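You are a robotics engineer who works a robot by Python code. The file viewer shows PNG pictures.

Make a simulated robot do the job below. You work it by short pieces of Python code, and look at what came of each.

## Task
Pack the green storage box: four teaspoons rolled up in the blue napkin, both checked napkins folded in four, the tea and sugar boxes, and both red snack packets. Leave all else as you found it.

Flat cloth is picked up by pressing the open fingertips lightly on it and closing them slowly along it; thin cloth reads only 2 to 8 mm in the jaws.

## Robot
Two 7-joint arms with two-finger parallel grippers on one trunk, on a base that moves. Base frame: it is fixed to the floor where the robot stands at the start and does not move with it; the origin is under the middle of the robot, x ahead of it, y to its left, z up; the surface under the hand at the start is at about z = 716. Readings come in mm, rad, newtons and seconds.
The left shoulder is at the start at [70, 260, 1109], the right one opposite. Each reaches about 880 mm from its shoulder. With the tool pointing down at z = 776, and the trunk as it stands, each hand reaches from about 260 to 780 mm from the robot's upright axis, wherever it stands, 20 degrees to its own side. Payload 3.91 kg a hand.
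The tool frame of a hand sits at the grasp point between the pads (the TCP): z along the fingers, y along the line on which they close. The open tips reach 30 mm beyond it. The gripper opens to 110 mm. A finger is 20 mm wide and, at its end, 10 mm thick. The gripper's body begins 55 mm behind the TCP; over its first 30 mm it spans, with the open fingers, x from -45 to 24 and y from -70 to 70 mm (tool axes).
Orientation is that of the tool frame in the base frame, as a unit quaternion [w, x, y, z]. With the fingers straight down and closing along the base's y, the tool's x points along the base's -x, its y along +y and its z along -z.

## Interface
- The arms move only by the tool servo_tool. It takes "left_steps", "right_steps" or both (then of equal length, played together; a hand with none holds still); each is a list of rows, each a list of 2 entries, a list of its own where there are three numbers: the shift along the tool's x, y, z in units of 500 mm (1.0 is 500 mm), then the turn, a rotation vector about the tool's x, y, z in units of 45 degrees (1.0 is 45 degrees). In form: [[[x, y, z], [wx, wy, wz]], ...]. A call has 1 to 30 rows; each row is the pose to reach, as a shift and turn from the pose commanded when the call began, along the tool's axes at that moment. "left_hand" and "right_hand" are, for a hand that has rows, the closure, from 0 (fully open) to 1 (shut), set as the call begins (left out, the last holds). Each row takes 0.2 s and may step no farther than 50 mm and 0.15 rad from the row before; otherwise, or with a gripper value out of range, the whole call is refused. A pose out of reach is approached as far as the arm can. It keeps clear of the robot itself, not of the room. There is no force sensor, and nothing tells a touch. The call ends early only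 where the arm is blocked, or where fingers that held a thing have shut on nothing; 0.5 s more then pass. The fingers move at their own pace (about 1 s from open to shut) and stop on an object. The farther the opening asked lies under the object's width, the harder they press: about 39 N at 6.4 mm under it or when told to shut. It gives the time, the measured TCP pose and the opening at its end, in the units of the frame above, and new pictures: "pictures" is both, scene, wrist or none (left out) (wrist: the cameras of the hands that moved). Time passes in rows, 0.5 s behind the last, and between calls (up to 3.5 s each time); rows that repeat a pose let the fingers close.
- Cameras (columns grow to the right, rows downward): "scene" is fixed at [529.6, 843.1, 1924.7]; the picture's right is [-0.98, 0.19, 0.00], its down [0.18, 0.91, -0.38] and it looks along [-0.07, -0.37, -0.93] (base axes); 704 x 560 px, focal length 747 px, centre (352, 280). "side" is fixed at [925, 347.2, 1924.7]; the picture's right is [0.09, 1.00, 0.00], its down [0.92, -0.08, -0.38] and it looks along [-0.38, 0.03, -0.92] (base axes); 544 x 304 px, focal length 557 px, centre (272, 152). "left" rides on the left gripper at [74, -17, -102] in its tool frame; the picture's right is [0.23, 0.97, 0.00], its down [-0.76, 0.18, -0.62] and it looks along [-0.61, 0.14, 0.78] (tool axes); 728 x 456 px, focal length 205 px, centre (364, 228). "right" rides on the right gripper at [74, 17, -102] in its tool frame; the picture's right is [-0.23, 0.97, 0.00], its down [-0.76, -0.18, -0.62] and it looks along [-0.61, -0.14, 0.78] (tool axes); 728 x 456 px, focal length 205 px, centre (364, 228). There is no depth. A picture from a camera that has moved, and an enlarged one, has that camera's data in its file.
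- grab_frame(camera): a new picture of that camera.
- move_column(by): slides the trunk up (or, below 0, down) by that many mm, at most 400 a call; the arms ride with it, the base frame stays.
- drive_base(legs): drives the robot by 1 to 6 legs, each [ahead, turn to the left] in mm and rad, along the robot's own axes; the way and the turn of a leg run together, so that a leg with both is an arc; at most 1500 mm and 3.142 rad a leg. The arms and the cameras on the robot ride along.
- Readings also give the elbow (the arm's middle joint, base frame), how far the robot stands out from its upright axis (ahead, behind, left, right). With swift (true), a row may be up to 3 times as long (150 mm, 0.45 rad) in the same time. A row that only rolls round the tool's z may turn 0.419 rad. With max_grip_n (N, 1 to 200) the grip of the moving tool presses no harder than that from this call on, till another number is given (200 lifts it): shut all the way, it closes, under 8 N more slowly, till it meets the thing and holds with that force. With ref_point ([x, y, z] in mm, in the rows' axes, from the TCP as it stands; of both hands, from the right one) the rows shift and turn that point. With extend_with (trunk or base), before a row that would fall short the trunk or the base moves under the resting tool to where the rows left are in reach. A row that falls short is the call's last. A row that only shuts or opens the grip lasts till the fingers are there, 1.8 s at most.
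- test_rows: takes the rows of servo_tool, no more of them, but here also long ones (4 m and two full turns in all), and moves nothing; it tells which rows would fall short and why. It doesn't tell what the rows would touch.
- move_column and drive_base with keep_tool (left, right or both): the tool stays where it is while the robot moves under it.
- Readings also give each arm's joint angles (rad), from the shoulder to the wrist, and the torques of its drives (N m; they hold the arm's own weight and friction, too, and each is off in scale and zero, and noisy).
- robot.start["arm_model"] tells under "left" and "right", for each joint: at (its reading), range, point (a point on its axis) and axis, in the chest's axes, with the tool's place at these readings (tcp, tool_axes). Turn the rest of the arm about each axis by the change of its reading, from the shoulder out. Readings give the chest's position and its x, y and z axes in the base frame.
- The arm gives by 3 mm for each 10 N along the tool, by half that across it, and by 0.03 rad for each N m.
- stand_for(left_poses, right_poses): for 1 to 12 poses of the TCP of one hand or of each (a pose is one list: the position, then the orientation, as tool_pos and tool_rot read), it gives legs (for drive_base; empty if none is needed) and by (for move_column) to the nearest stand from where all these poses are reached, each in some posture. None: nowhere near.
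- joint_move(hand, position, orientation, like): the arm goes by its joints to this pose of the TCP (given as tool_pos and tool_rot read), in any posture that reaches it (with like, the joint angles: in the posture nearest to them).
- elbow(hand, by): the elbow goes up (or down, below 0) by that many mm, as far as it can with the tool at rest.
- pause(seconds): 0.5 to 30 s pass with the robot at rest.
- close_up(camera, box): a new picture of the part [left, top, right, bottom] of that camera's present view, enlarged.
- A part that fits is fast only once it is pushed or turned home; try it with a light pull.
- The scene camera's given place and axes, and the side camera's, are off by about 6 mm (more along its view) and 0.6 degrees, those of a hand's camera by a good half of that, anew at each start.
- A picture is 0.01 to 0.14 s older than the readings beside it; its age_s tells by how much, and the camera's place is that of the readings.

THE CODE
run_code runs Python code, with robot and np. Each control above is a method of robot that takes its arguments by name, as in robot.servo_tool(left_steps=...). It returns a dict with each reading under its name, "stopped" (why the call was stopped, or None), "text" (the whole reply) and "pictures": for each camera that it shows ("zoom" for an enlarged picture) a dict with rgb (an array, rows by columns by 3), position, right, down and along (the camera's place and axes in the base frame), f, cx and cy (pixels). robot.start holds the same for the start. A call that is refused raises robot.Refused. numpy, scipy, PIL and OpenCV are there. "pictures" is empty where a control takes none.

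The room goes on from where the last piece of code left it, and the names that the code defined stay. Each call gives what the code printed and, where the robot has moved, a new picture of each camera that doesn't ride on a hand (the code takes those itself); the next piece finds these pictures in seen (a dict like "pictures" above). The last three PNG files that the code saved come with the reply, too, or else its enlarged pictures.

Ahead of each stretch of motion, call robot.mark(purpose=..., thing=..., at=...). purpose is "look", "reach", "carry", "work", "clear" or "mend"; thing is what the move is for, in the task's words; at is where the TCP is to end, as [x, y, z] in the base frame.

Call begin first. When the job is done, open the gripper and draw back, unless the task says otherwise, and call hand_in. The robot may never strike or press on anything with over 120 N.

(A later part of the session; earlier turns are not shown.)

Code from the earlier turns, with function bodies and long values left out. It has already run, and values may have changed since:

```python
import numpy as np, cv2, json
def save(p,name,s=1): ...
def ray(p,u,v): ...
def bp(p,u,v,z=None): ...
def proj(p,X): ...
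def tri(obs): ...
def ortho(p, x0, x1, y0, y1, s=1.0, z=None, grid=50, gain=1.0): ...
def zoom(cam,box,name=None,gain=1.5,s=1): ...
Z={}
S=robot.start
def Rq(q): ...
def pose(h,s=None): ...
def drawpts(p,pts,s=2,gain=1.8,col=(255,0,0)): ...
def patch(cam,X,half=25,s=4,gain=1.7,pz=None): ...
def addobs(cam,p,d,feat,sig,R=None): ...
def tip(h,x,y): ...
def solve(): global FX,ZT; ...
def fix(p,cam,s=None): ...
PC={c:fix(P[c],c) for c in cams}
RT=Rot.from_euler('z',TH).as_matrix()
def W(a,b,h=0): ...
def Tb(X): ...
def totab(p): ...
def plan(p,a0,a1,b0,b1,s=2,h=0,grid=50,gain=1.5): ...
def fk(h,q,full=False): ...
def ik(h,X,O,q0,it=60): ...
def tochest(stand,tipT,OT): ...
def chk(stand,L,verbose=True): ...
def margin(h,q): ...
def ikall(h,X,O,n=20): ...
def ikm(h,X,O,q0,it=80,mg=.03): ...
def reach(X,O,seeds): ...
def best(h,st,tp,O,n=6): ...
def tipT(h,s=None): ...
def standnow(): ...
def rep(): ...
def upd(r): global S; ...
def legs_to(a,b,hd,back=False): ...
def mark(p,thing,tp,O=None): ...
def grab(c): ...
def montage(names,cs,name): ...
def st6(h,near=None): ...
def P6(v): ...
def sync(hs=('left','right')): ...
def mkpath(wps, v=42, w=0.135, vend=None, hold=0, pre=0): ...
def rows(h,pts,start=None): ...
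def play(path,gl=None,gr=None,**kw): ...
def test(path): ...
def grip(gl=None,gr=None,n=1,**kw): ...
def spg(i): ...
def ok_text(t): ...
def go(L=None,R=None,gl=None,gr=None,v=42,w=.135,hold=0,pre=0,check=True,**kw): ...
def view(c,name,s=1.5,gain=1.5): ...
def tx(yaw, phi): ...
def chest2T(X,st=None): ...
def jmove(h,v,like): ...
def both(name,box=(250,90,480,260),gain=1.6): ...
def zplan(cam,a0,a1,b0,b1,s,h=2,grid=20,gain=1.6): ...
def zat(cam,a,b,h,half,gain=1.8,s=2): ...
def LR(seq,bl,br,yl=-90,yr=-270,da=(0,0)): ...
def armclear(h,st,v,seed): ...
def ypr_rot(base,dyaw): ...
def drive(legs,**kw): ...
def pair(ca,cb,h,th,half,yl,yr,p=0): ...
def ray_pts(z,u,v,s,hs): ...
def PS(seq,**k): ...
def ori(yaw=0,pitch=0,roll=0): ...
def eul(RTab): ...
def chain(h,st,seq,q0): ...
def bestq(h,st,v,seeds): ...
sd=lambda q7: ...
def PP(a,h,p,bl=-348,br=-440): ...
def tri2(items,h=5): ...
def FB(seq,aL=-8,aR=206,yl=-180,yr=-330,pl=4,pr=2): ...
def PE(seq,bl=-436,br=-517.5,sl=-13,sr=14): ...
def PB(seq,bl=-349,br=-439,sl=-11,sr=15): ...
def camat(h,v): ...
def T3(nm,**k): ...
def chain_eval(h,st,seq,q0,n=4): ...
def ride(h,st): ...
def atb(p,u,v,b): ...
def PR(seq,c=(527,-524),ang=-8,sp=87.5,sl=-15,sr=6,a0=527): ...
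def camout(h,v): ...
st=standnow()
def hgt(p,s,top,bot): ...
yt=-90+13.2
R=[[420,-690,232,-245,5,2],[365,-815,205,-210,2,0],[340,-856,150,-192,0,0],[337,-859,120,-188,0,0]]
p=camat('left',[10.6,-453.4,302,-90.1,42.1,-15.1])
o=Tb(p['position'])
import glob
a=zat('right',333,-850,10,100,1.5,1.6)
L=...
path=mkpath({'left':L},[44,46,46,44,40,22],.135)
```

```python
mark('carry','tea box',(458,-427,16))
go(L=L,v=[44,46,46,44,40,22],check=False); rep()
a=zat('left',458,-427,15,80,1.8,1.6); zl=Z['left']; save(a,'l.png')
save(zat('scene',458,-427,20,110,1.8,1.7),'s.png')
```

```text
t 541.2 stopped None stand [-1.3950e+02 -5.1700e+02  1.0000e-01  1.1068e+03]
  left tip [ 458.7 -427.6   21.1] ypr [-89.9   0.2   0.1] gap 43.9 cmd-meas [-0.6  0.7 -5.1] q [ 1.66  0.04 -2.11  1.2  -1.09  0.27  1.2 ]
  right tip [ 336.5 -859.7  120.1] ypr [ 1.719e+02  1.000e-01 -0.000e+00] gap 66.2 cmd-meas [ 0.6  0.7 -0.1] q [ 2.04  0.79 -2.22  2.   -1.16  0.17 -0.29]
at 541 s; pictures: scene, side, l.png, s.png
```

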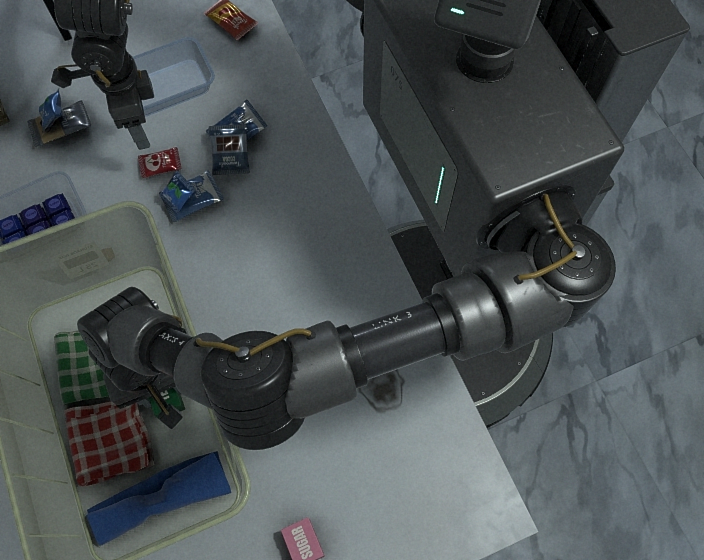

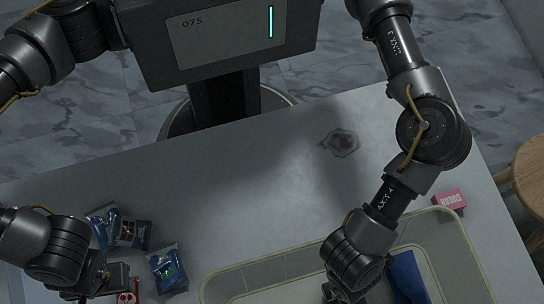

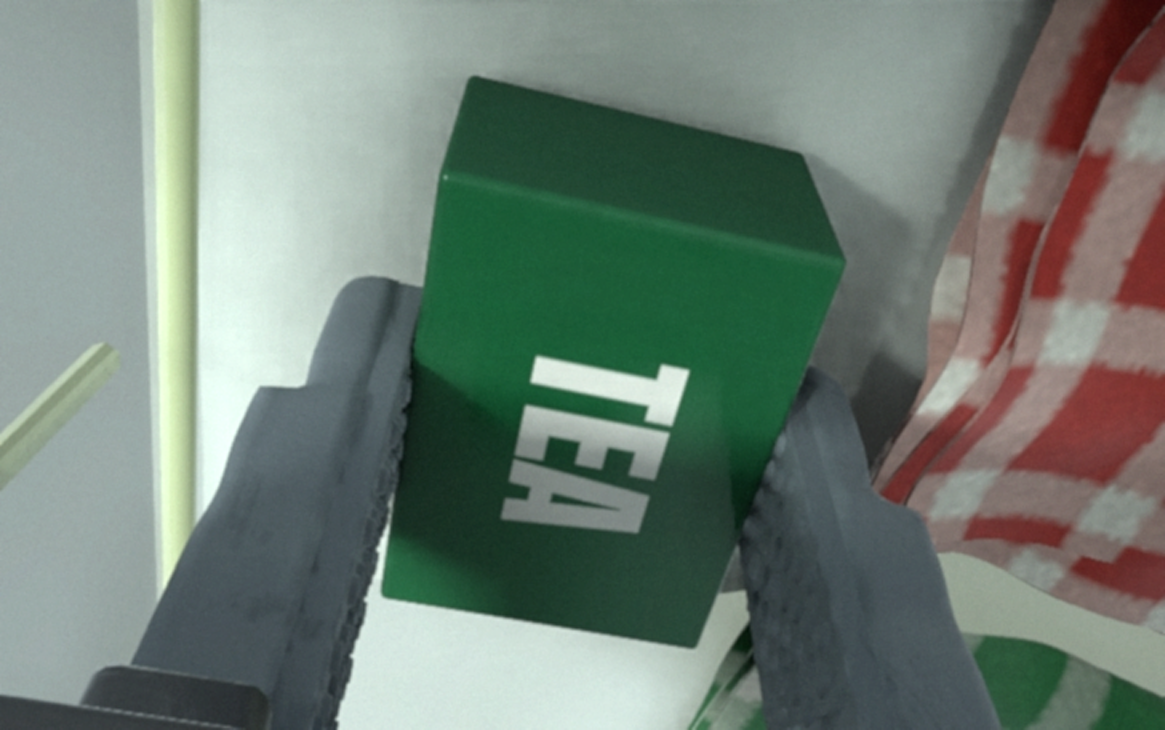

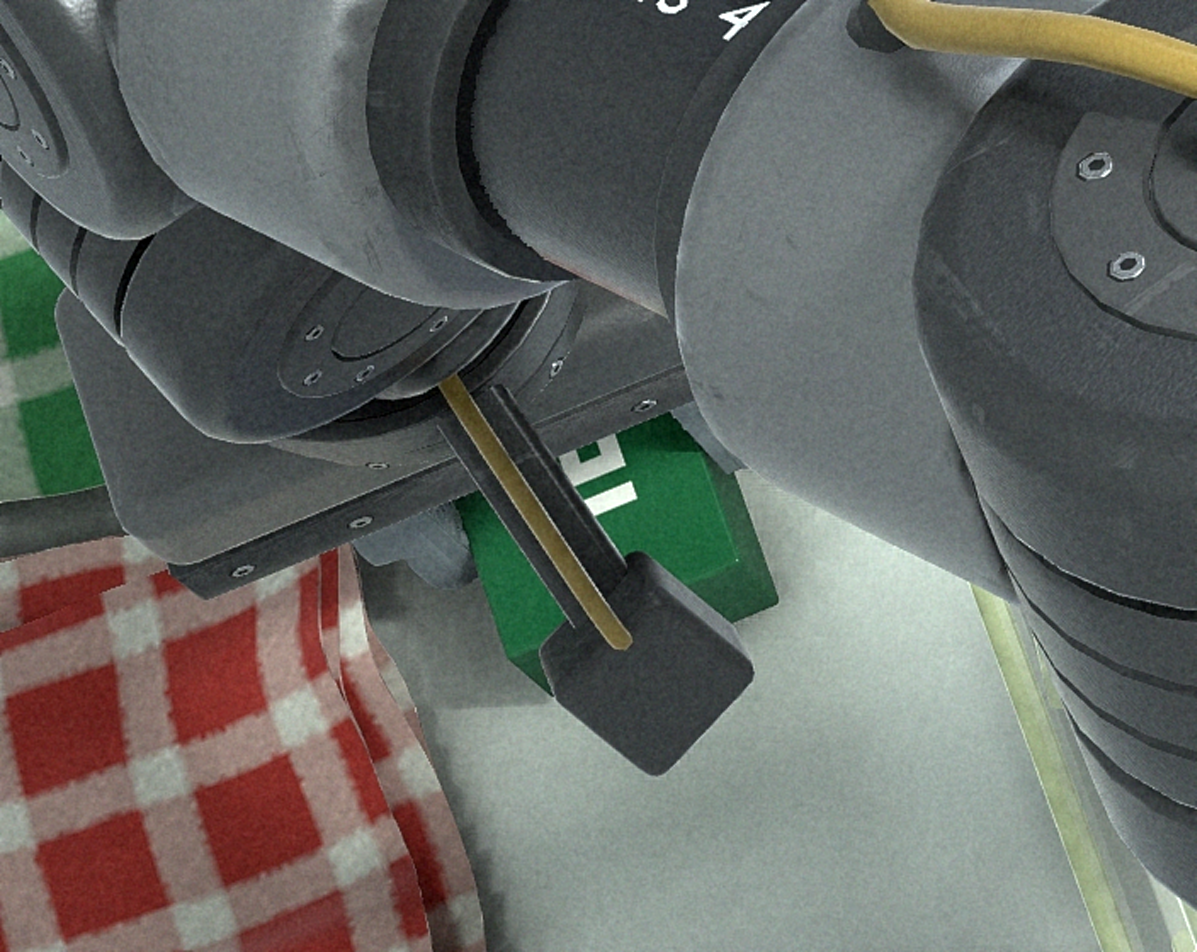

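```python
a=zat('right',333,-850,10,100,1.5,1.6); zr=Z['right']; save(a,'r.png')
a=zat('scene',333,-840,10,80,1.8,1.7); zs=Z['scene']; save(a,'s.png')
```

```text
at 541 s; pictures: r.png, s.png
```

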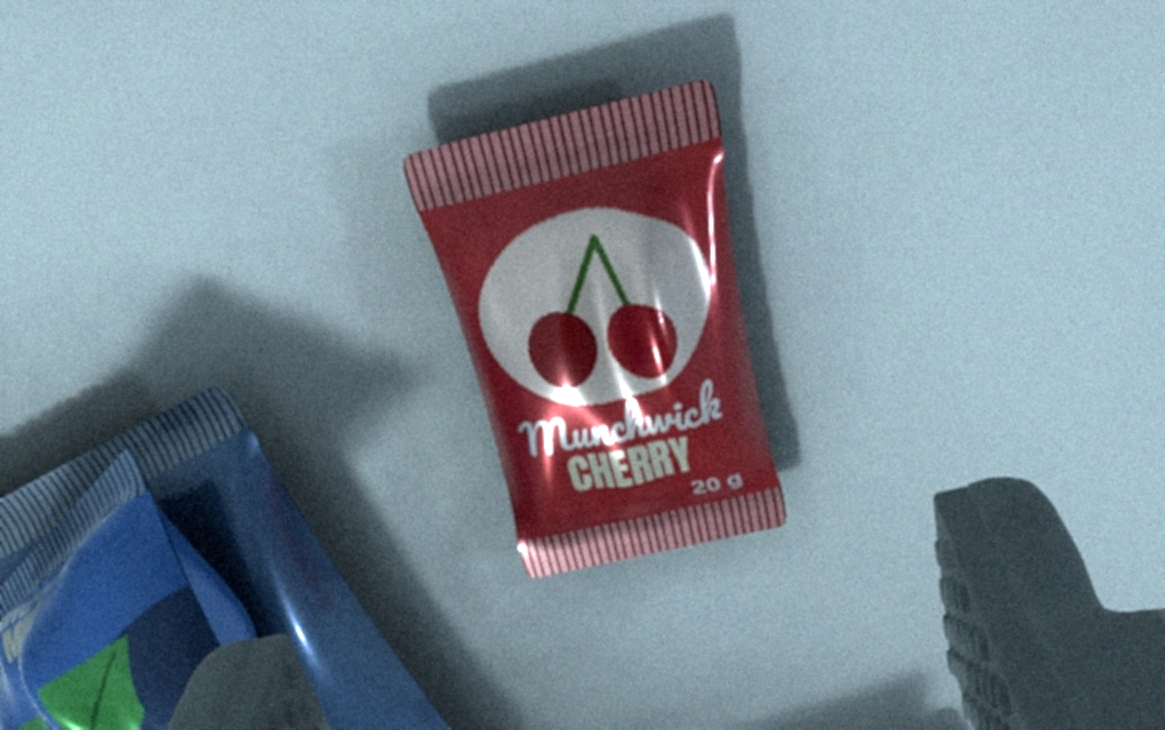

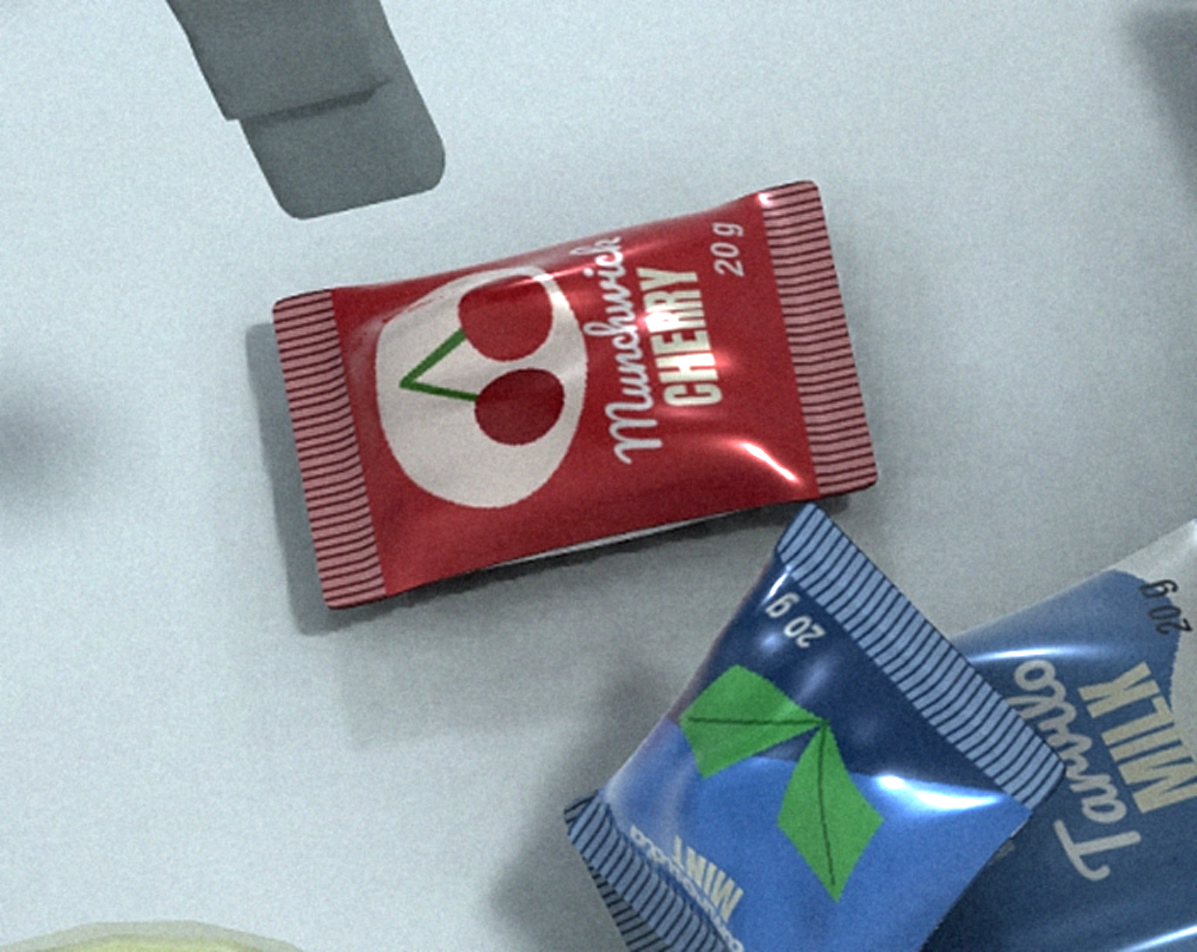

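```python
C=np.array([T3('fl',r=(404,160),s=(326,608)),T3('fr',r=(712,81),s=(273,301)),T3('nr',r=(787,523),s=(815,181)),T3('nl',r=(531,578),s=(877,485))])
print(C.mean(0).round(1),np.degrees(np.arctan2(*((C[0]+C[1]-C[2]-C[3])[1::-1]))),np.linalg.norm(C-np.roll(C,1,0),axis=1).round(1))
T3('cherryL',r=(562,349),s=(519,406)); T3('stem',r=(595,237),s=(402,385))
T3('milk corner',r=(215,388),s=(568,812))
```

```text
fl [ 373.2 -836.2   10.9] [0.1 0.1]
fr [ 365.7 -884.9   10.8] [0.4 0.4]
nr [ 292.2 -874.     9.9] [0.4 0.4]
nl [ 299.4 -825.1   10.1] [0.2 0.2]
[ 332.6 -855.    10.4] -8.490686964081542 [74.6 49.3 74.4 49.4]
cherryL [ 339.7 -849.4   20.1] [0.4 0.4]
stem [ 353.2 -860.6   17.6] [0.3 0.3]
milk corner [ 353.3 -790.9   14.9] [0.7 0.7]
at 541 s; pictures: none, as the robot has not moved
```

```python
mark('clear','tea box',(456,-425,120))
go(L=[[458,-427,21,-90,0,0]],gl=58,hold=1,check=False)
L=[[457,-426,115,-90,0,0],[442,-375,212,-90,0,-1],[385,-205,226,-90,0,-4],[343,-118,170,-89.4,0,-6],[338,-126,80,-89.4,0,-6],[338,-127.7,13.5,-89.4,0,-6]]
R=[[337,-859,120,-188,0,0]]*3+[[335,-857,95,-188.3,0,0],[333,-855.5,45,-188.5,0,0],[332.6,-855.3,4,-188.5,0,0]]
mark('reach','sugar box and red snack packet',(338,-127.7,13.5))
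go(L=L,R=R,gr=63,v=[44,46,46,44,40,24]); rep()
a=zat('left',338,-127,20,70,1.8,1.6); zl=Z['left']; save(a,'l.png')
a=zat('right',333,-855,10,75,1.5,1.6); zr=Z['right']; save(a,'r.png')
save(zplan('scene',350,690,-720,-170,2.0,h=12),'p.png')
```

```text
t 546.0 stopped None stand [-1.3820e+02 -5.1670e+02  1.0000e-01  1.1086e+03]
  left tip [ 337.5 -128.    14.1] ypr [-89.3   0.1  -5.9] gap 57.8 cmd-meas [ 0.5  0.4 -0.6] q [ 1.73  0.94 -2.16  1.82 -1.03  0.05  0.85]
  right tip [ 333.2 -856.1    3.5] ypr [ 1.714e+02 -1.000e-01  0.000e+00] gap 63.2 cmd-meas [-0.7  0.8  0.5] q [ 1.69  0.79 -2.13  1.89 -1.09 -0.07 -0.36]
at 546 s; pictures: scene, side, l.png, r.png, p.png
```

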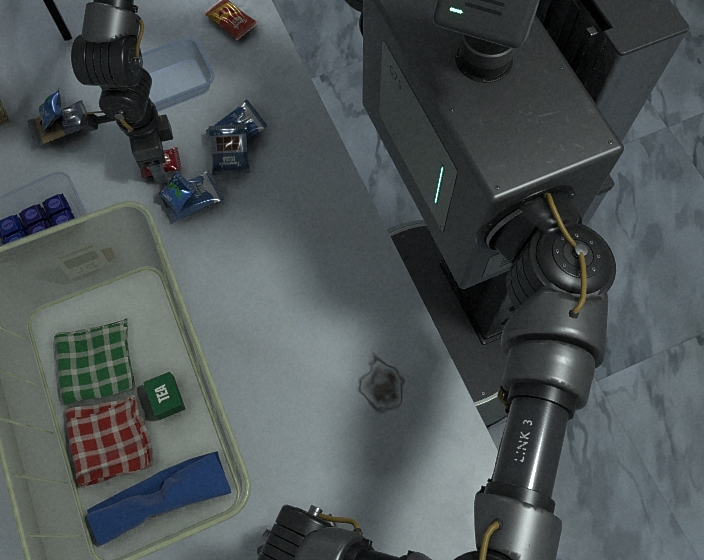

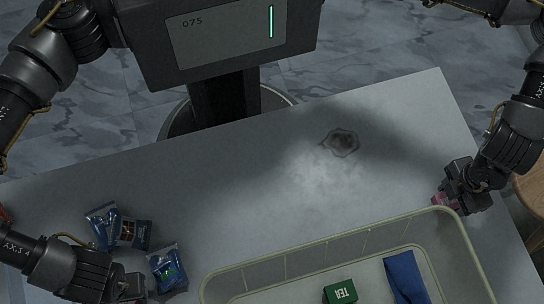

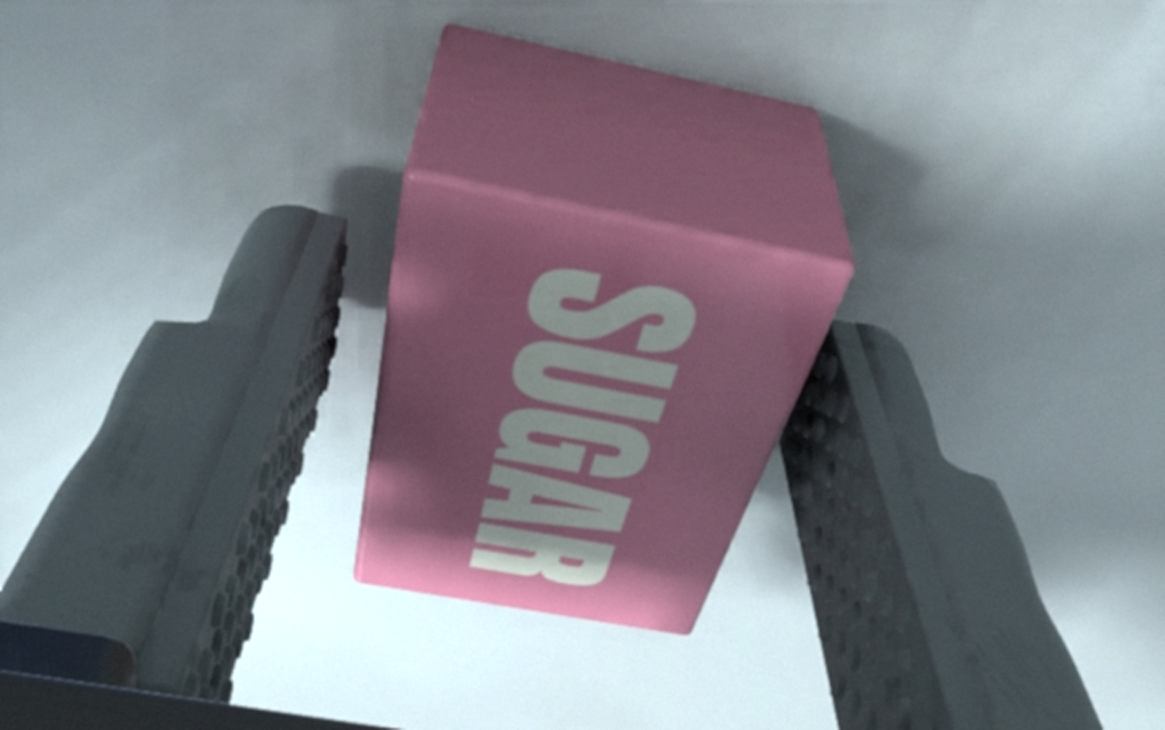

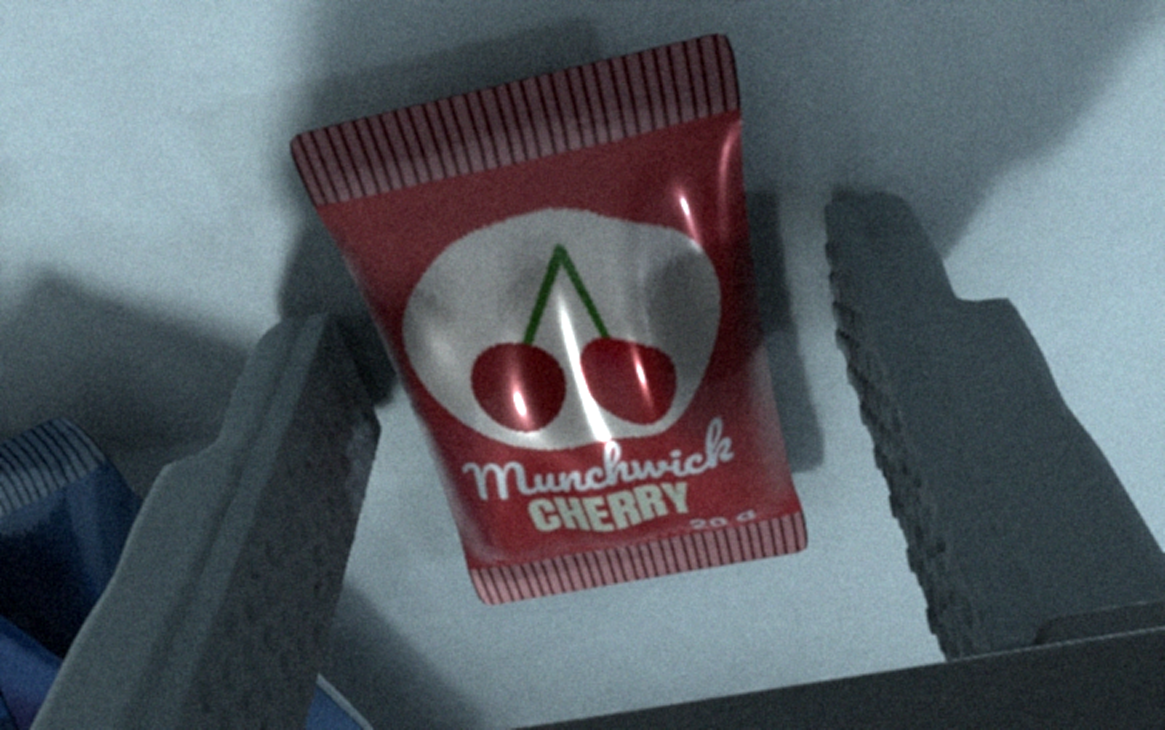

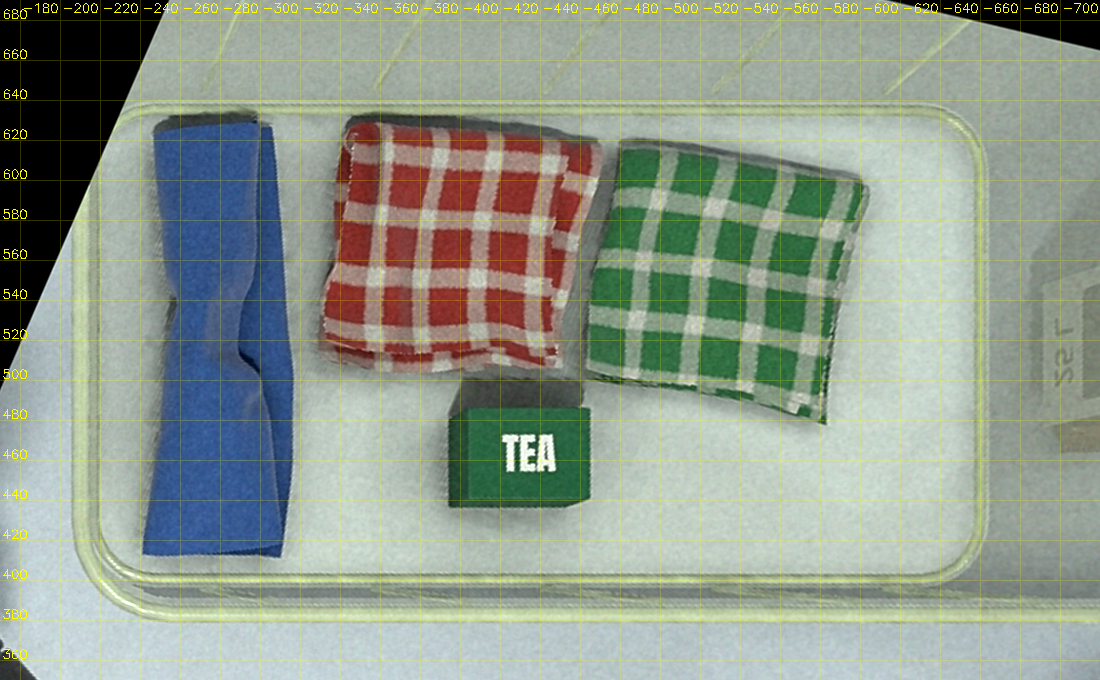

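```python
grip(gl=0,gr=0,max_grip_n=10); print(S['left_finger_gap'],S['right_finger_gap'])
save(zat('right',333,-855,10,75,1.5,1.6),'r0.png')
L=[[338,-124,110,-89.4,0,-6],[350,-135,208,-89.5,0,-6],[410,-260,228,-90,0,-6],[455,-352,180,-90,0,-6],[458,-358,70,-90,0,-6],[458,-358,22.4,-90,0,-6]]
R=[[334,-853,100,-188.5,0,0],[350,-812,204,-188.5,0,0],[410,-690,228,-188.5,0,-1],[446,-614,188,-188.5,0,-3],[448,-607,85,-188.5,0,-3],[448,-607,12.6,-188.5,0,-3]]
print([armclear('right',st,np.array(v,float),S['right_joint angles'])[3] for v in R[3:]])
V=[44,46,46,44,40,24]
path=mkpath({'left':L,'right':R},V,.135); print(path['left'][:,:3].round(0).tolist()); print(path['right'][:,:3].round(0).tolist())
go(L=L,R=R,check='only')
```

```text
44.0 10.7
[86, 76, 76]
[[338.0, -126.0, 39.0], [338.0, -124.0, 81.0], [338.0, -124.0, 124.0], [341.0, -127.0, 164.0], [347.0, -132.0, 201.0], [361.0, -155.0, 217.0], [380.0, -195.0, 224.0], [398.0, -235.0, 227.0], [417.0, -275.0, 227.0], [435.0, -311.0, 215.0], [451.0, -344.0, 193.0], [456.0, -355.0, 156.0], [457.0, -357.0, 118.0], [458.0, -358.0, 79.0], [458.0, -358.0, 57.0], [458.0, -358.0, 39.0], [458.0, -358.0, 25.0], [458.0, -358.0, 22.0]]
[[333.0, -855.0, 29.0], [333.0, -854.0, 71.0], [335.0, -852.0, 114.0], [339.0, -841.0, 157.0], [346.0, -821.0, 196.0], [363.0, -785.0, 214.0], [382.0, -747.0, 223.0], [399.0, -712.0, 227.0], [416.0, -677.0, 227.0], [431.0, -647.0, 217.0], [443.0, -621.0, 199.0], [447.0, -611.0, 167.0], [448.0, -609.0, 133.0], [448.0, -607.0, 96.0], [448.0, -607.0, 68.0], [448.0, -607.0, 45.0], [448.0, -607.0, 22.0], [448.0, -607.0, 13.0]]
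17 every row is in reach
at 551 s; pictures: scene, side, r0.png
```

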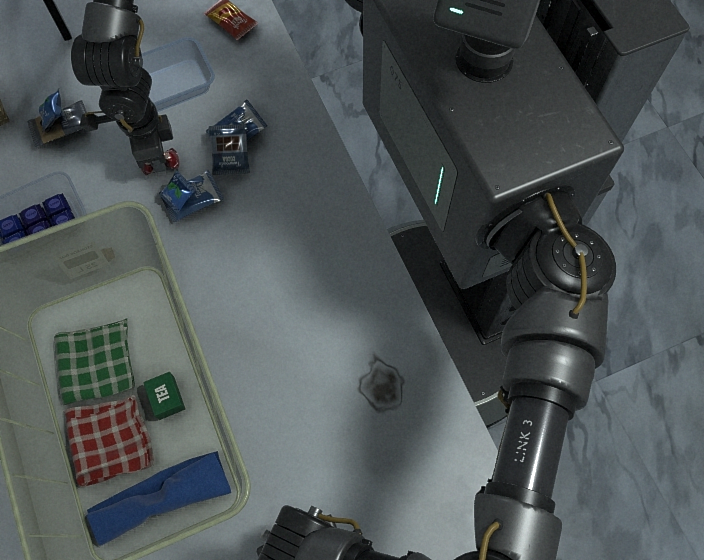

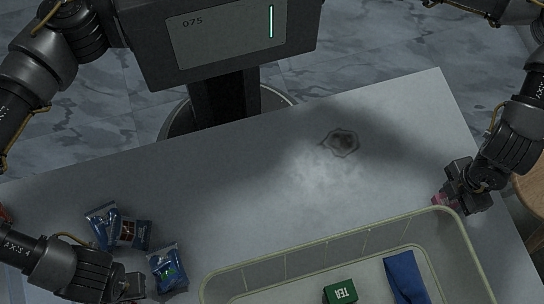

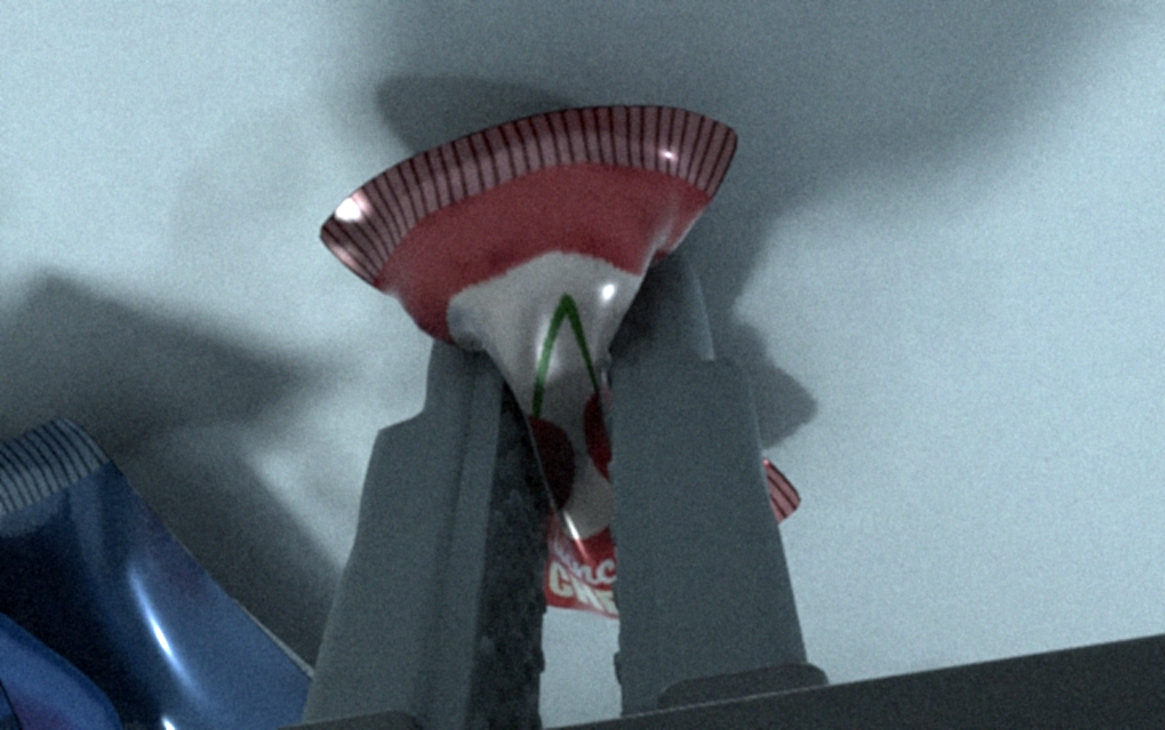

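```python
mark('carry','sugar box and red snack packet',(458,-358,22.4))
go(L=L,R=R,v=V,check=False); rep()
save(zat('left',458,-358,20,80,1.8,1.6),'l.png'); save(zat('right',448,-607,15,85,1.5,1.6),'r.png')
```

```text
t 554.6 stopped None stand [-1.3810e+02 -5.1640e+02  1.0000e-01  1.1059e+03]
  left tip [ 458.2 -358.    21.7] ypr [-89.9  -0.   -5.9] gap 44.0 cmd-meas [-0.2  0.   0.7] q [ 1.66  0.29 -2.06  1.35 -1.04  0.22  1.1 ]
  right tip [ 448.7 -606.9   12.7] ypr [ 1.713e+02 -1.000e-01 -2.800e+00] gap 7.9 cmd-meas [-0.7  0.  -0.1] q [ 1.68  0.02 -2.17  1.25 -1.08  0.27 -0.16]
at 555 s; pictures: scene, side, l.png, r.png
```

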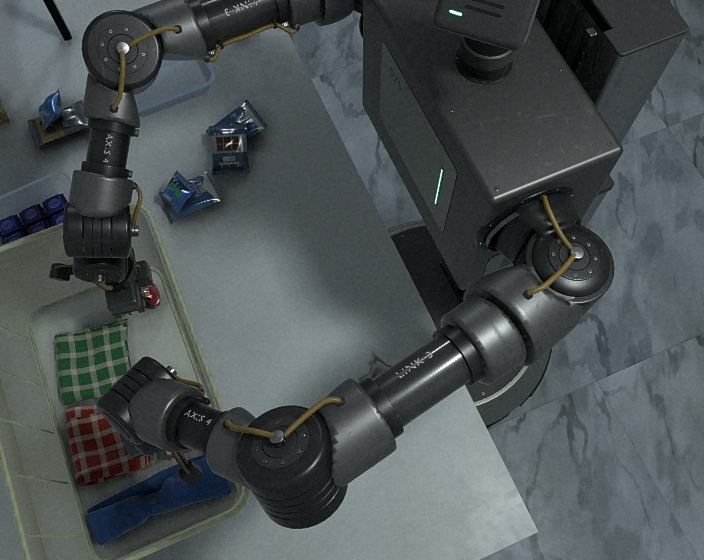

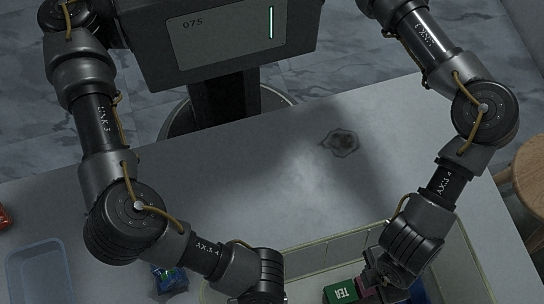

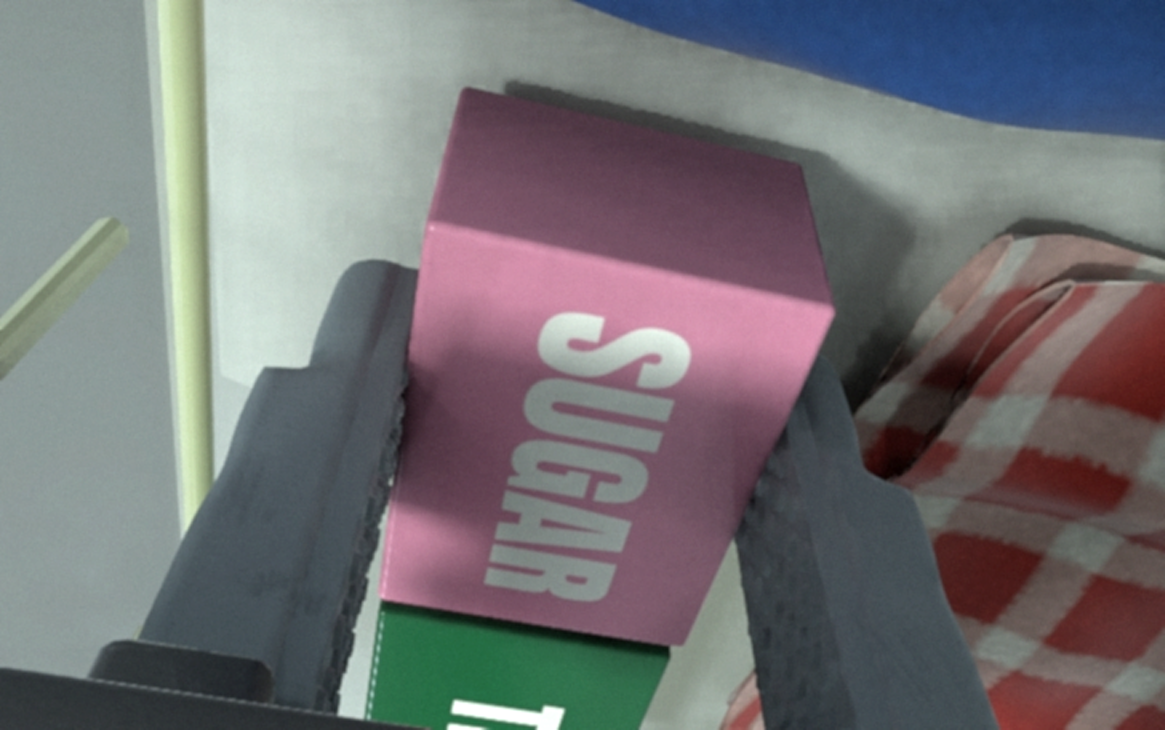

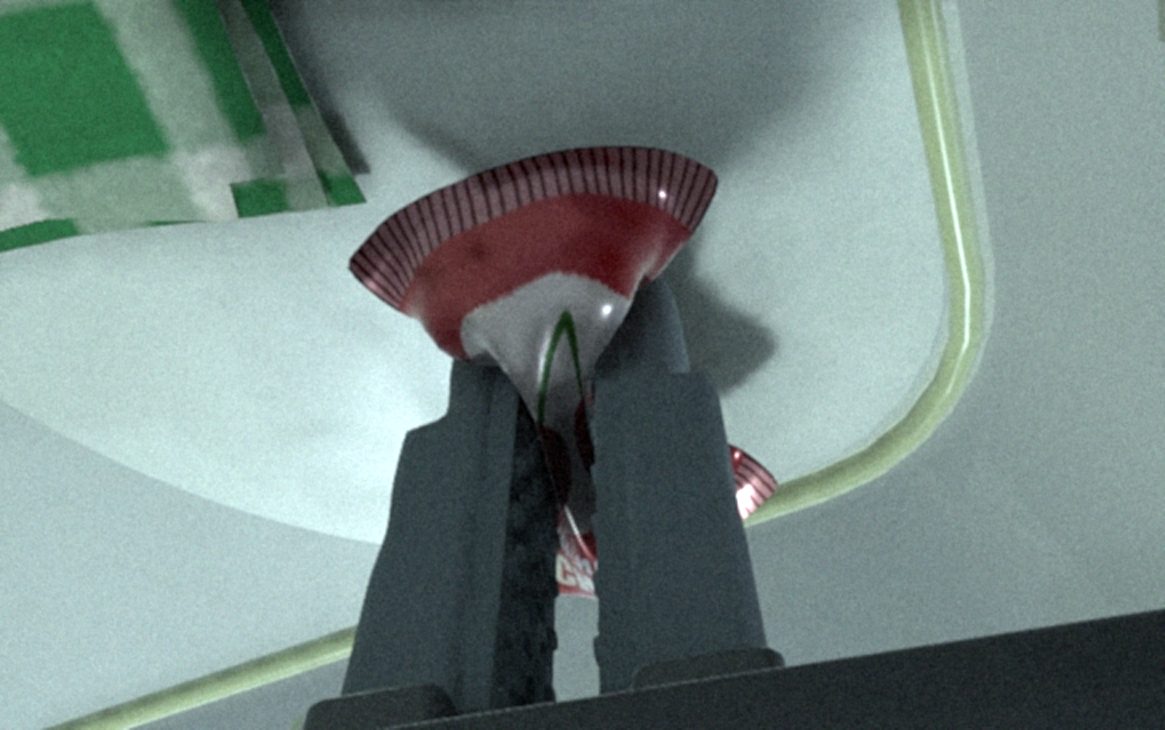

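```python
a=zat('left',458,-400,40,70,1.8,1.6); zl=Z['left']; save(a,'l.png')
a=zat('side',452,-410,40,70,2.0,2.2); zd=Z['side']; save(a,'d.png')
print(Tb(grab('scene')['position']))
o=Tb(PC['scene']['position'])
for nm,(a_,b_),bt in (('top left edge',(463,-404),-397.8),('top right edge',(463,-465),-457.4),('bottom left',(459,-395),-397.8)):
    X=np.array([a_,b_,12.]); t=(bt-o[1])/(X[1]-o[1]); print(nm,(o+t*(X-o)).round(1))
```

```text
[ 289.67176116  -40.63725189 1212.79562166]
top left edge [ 460.  -397.8   32.5]
top right edge [ 459.9 -457.4   33.5]
bottom left [ 460.3 -397.8    2.5]
at 555 s; pictures: l.png, d.png
```

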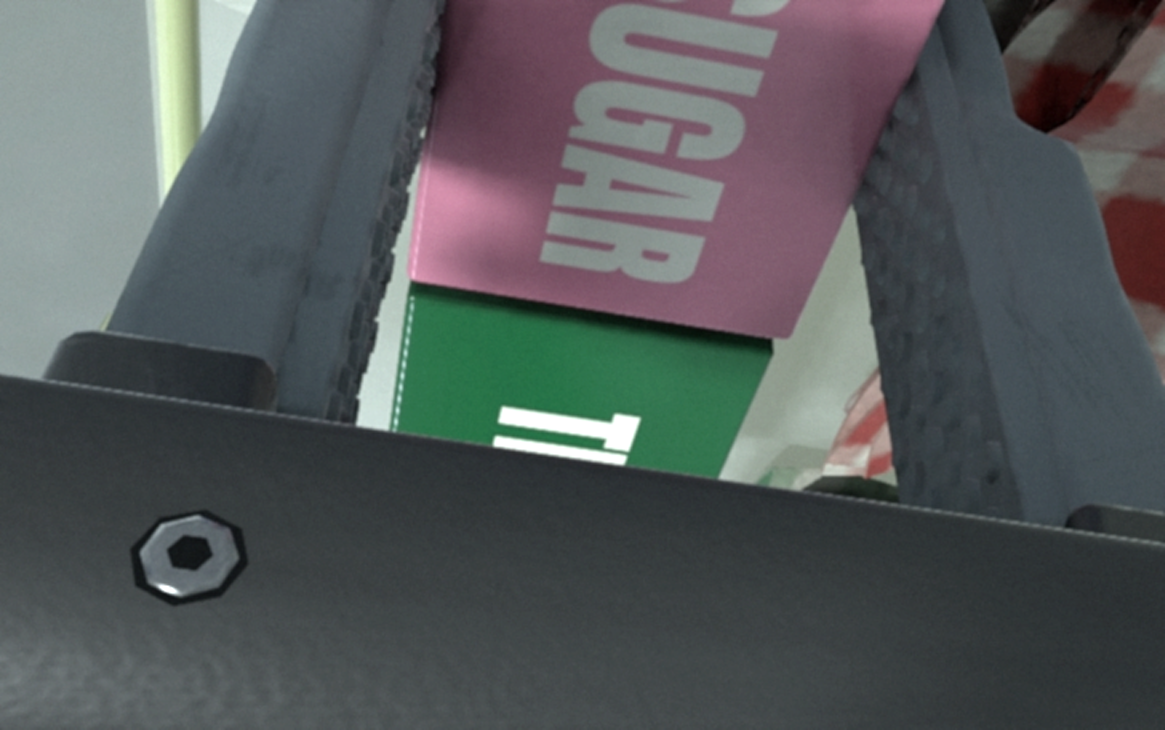

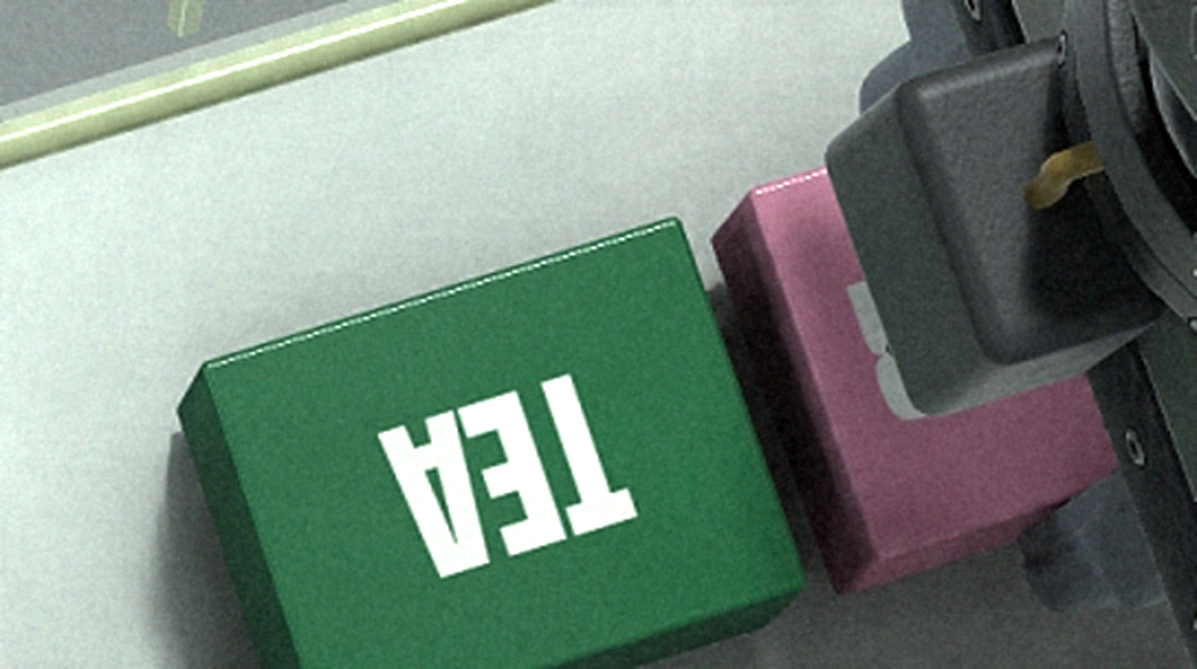

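```python
T3('tea nl',l=(413,297),d=(678,218)); T3('tea fl',l=(773,355),d=(806,585)); T3('sugar nr',l=(410,278),d=(750,190)); T3('sugar fr',l=(791,337),d=(877,560))
rep()
```

```text
tea nl [ 436.8 -396.2   36.9] [0.3 0.3]
tea fl [ 480.9 -396.3   36.6] [0.4 0.4]
sugar nr [ 436.5 -387.8   41.3] [0.4 0.4]
sugar fr [ 480.8 -388.1   40.3] [0.5 0.5]
t 554.6 stopped None stand [-1.3810e+02 -5.1640e+02  1.0000e-01  1.1059e+03]
  left tip [ 458.2 -358.    21.7] ypr [-89.9  -0.   -5.9] gap 44.0 cmd-meas [-0.2  0.   0.7] q [ 1.66  0.29 -2.06  1.35 -1.04  0.22  1.1 ]
  right tip [ 448.7 -606.9   12.7] ypr [ 1.713e+02 -1.000e-01 -2.800e+00] gap 7.9 cmd-meas [-0.7  0.  -0.1] q [ 1.68  0.02 -2.17  1.25 -1.08  0.27 -0.16]
at 555 s; pictures: none, as the robot has not moved
```

```python
go(L=[[458,-358,17.7,-90,0,-6]],R=[[448,-607,8,-188.5,0,-3]],hold=1,check=False); rep()
mark('clear','sugar box and red snack packet',(458,-350,230))
grip(gl=58,gr=57,max_grip_n=200); rep()
save(zat('left',458,-358,20,80,1.8,1.6),'l.png'); save(zat('right',448,-607,15,85,1.5,1.6),'r.png')
```

```text
t 555.2 stopped None stand [-1.3820e+02 -5.1630e+02  1.0000e-01  1.1059e+03]
  left tip [ 458.4 -357.7   18. ] ypr [-89.9  -0.   -5.9] gap 44.0 cmd-meas [-0.5 -0.2 -0.3] q [ 1.65  0.29 -2.06  1.35 -1.04  0.22  1.09]
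  right tip [ 449.2 -606.7    9.5] ypr [171.3  -0.   -2.8] gap 8.2 cmd-meas [-1.2 -0.2 -1.5] q [ 1.67  0.02 -2.17  1.24 -1.07  0.27 -0.16]
t 556.2 stopped None stand [-1.3790e+02 -5.1650e+02  1.0000e-01  1.1058e+03]
  left tip [ 458.6 -357.8   17.8] ypr [-89.9  -0.   -5.9] gap 58.0 cmd-meas [-0.7 -0.2 -0.1] q [ 1.65  0.29 -2.06  1.35 -1.04  0.22  1.09]
  right tip [ 448.9 -607.5    7.8] ypr [ 1.713e+02 -1.000e-01 -2.800e+00] gap 57.1 cmd-meas [-0.9  0.6  0.2] q [ 1.67  0.02 -2.17  1.24 -1.07  0.26 -0.16]
at 556 s; pictures: scene, side, l.png, r.png
```

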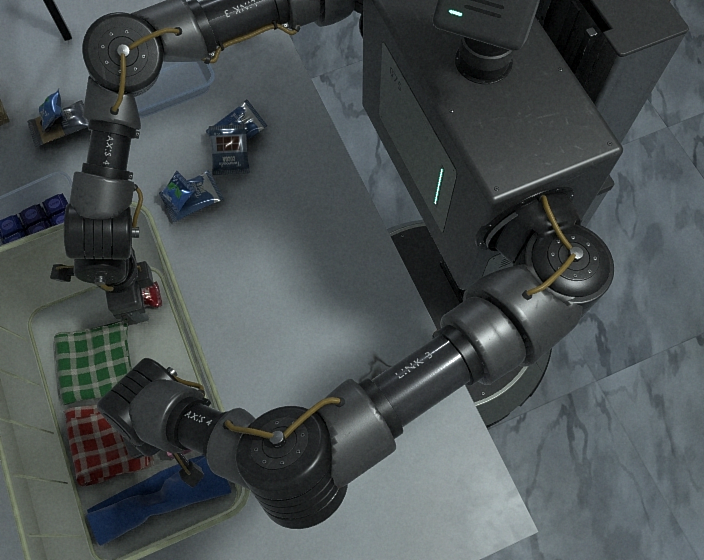

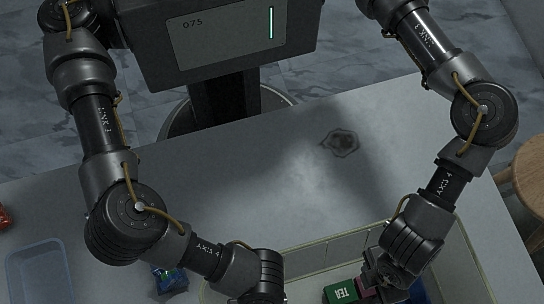

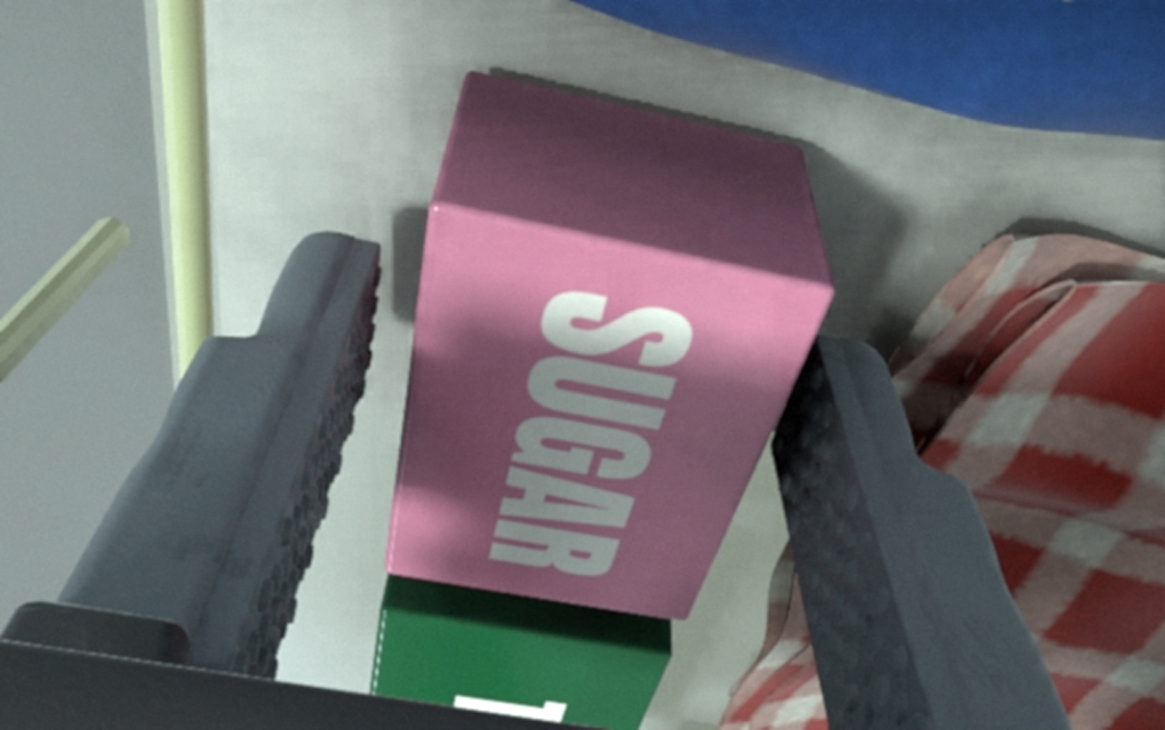

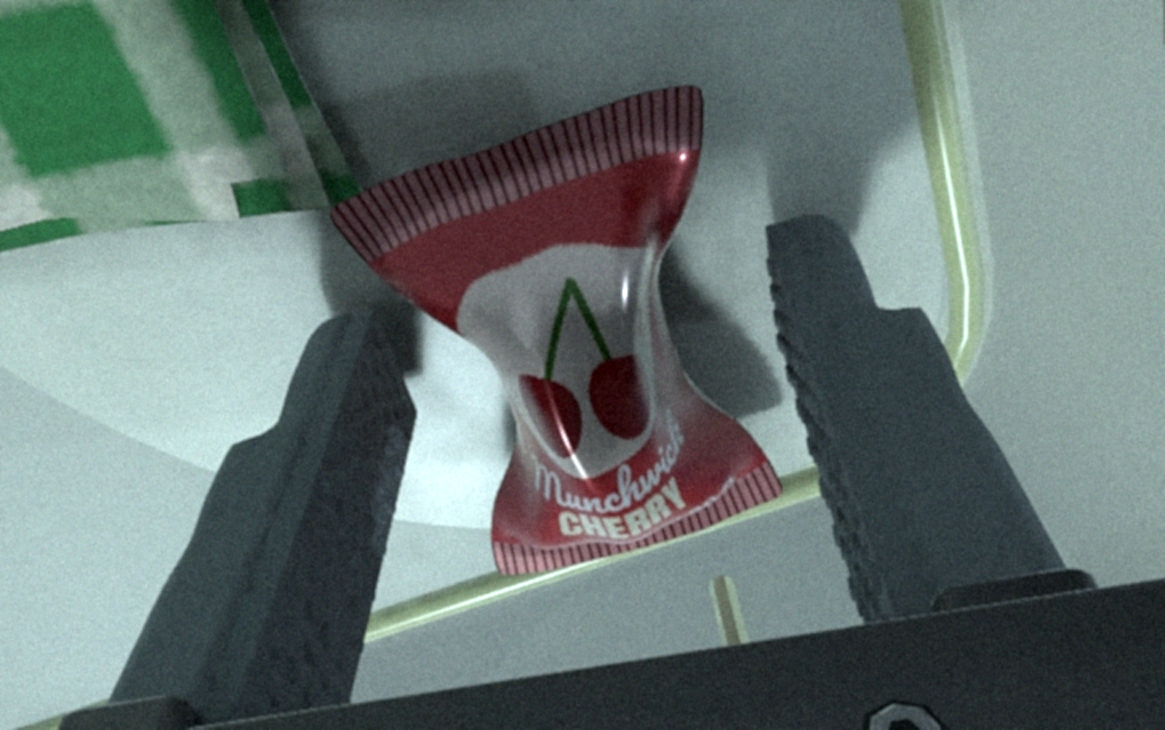

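```python
L=[[458,-355,115,-90,0,-6],[440,-335,212,-90,0,-6],[380,-280,250,-90,2,-5],[310,-230,262,-90,4,-4],[290,-218,263,-90,5,-4]]
R=[[448,-607,115,-188.5,0,-3],[428,-645,214,-192,0,-2],[325,-835,222,-212,0,0],[160,-1055,172,-238,0,0],[97,-1118,100,-247.3,0,0]]
V=[44,46,48,46,36]
go(L=L,R=R,v=V,check='only')
mark('reach','red snack packet',(97,-1118,100))
go(L=L,R=R,v=V); rep()
a=zat('right',95,-1120,12,100,1.5,1.6); zr=Z['right']; save(a,'r.png')
a=zat('scene',95,-1115,12,80,1.8,1.7); zs=Z['scene']; save(a,'s.png')
view('right','r2.png',1.5,1.5)
```

```text
20 right hand would fall short: row 15, 16, 17, 18, 19, 20 (row 15: joint 3, 5 at its end (1 is at the shoulder); short by 34.0 mm and 0.052 rad; another posture of the arm reaches the last pose; with extend_with the robot looks for a place from which the rows are in reach)
TEST: right hand would fall short: row 15, 16, 17, 18, 19, 20 (row 15: joint 3, 5 at its end (1 is at the shoulder); short by 34.0 mm and 0.052 rad; another posture of the arm reaches the last pose; with extend_with the robot looks for a place from which the rows are in reach)
Traceback (most recent call last):
  File "code233", line 6, in <module>
    go(L=L,R=R,v=V); rep()
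    ~~^^^^^^^^^^^^^
  File "code20", line 11, in go
    if not ok_text(t): print('TEST:',t); raise Exception('not reachable')
                                         ^^^^^^^^^^^^^^^^^^^^^^^^^^^^^^^^
Exception: not reachable
at 556 s; pictures: scene, side
```

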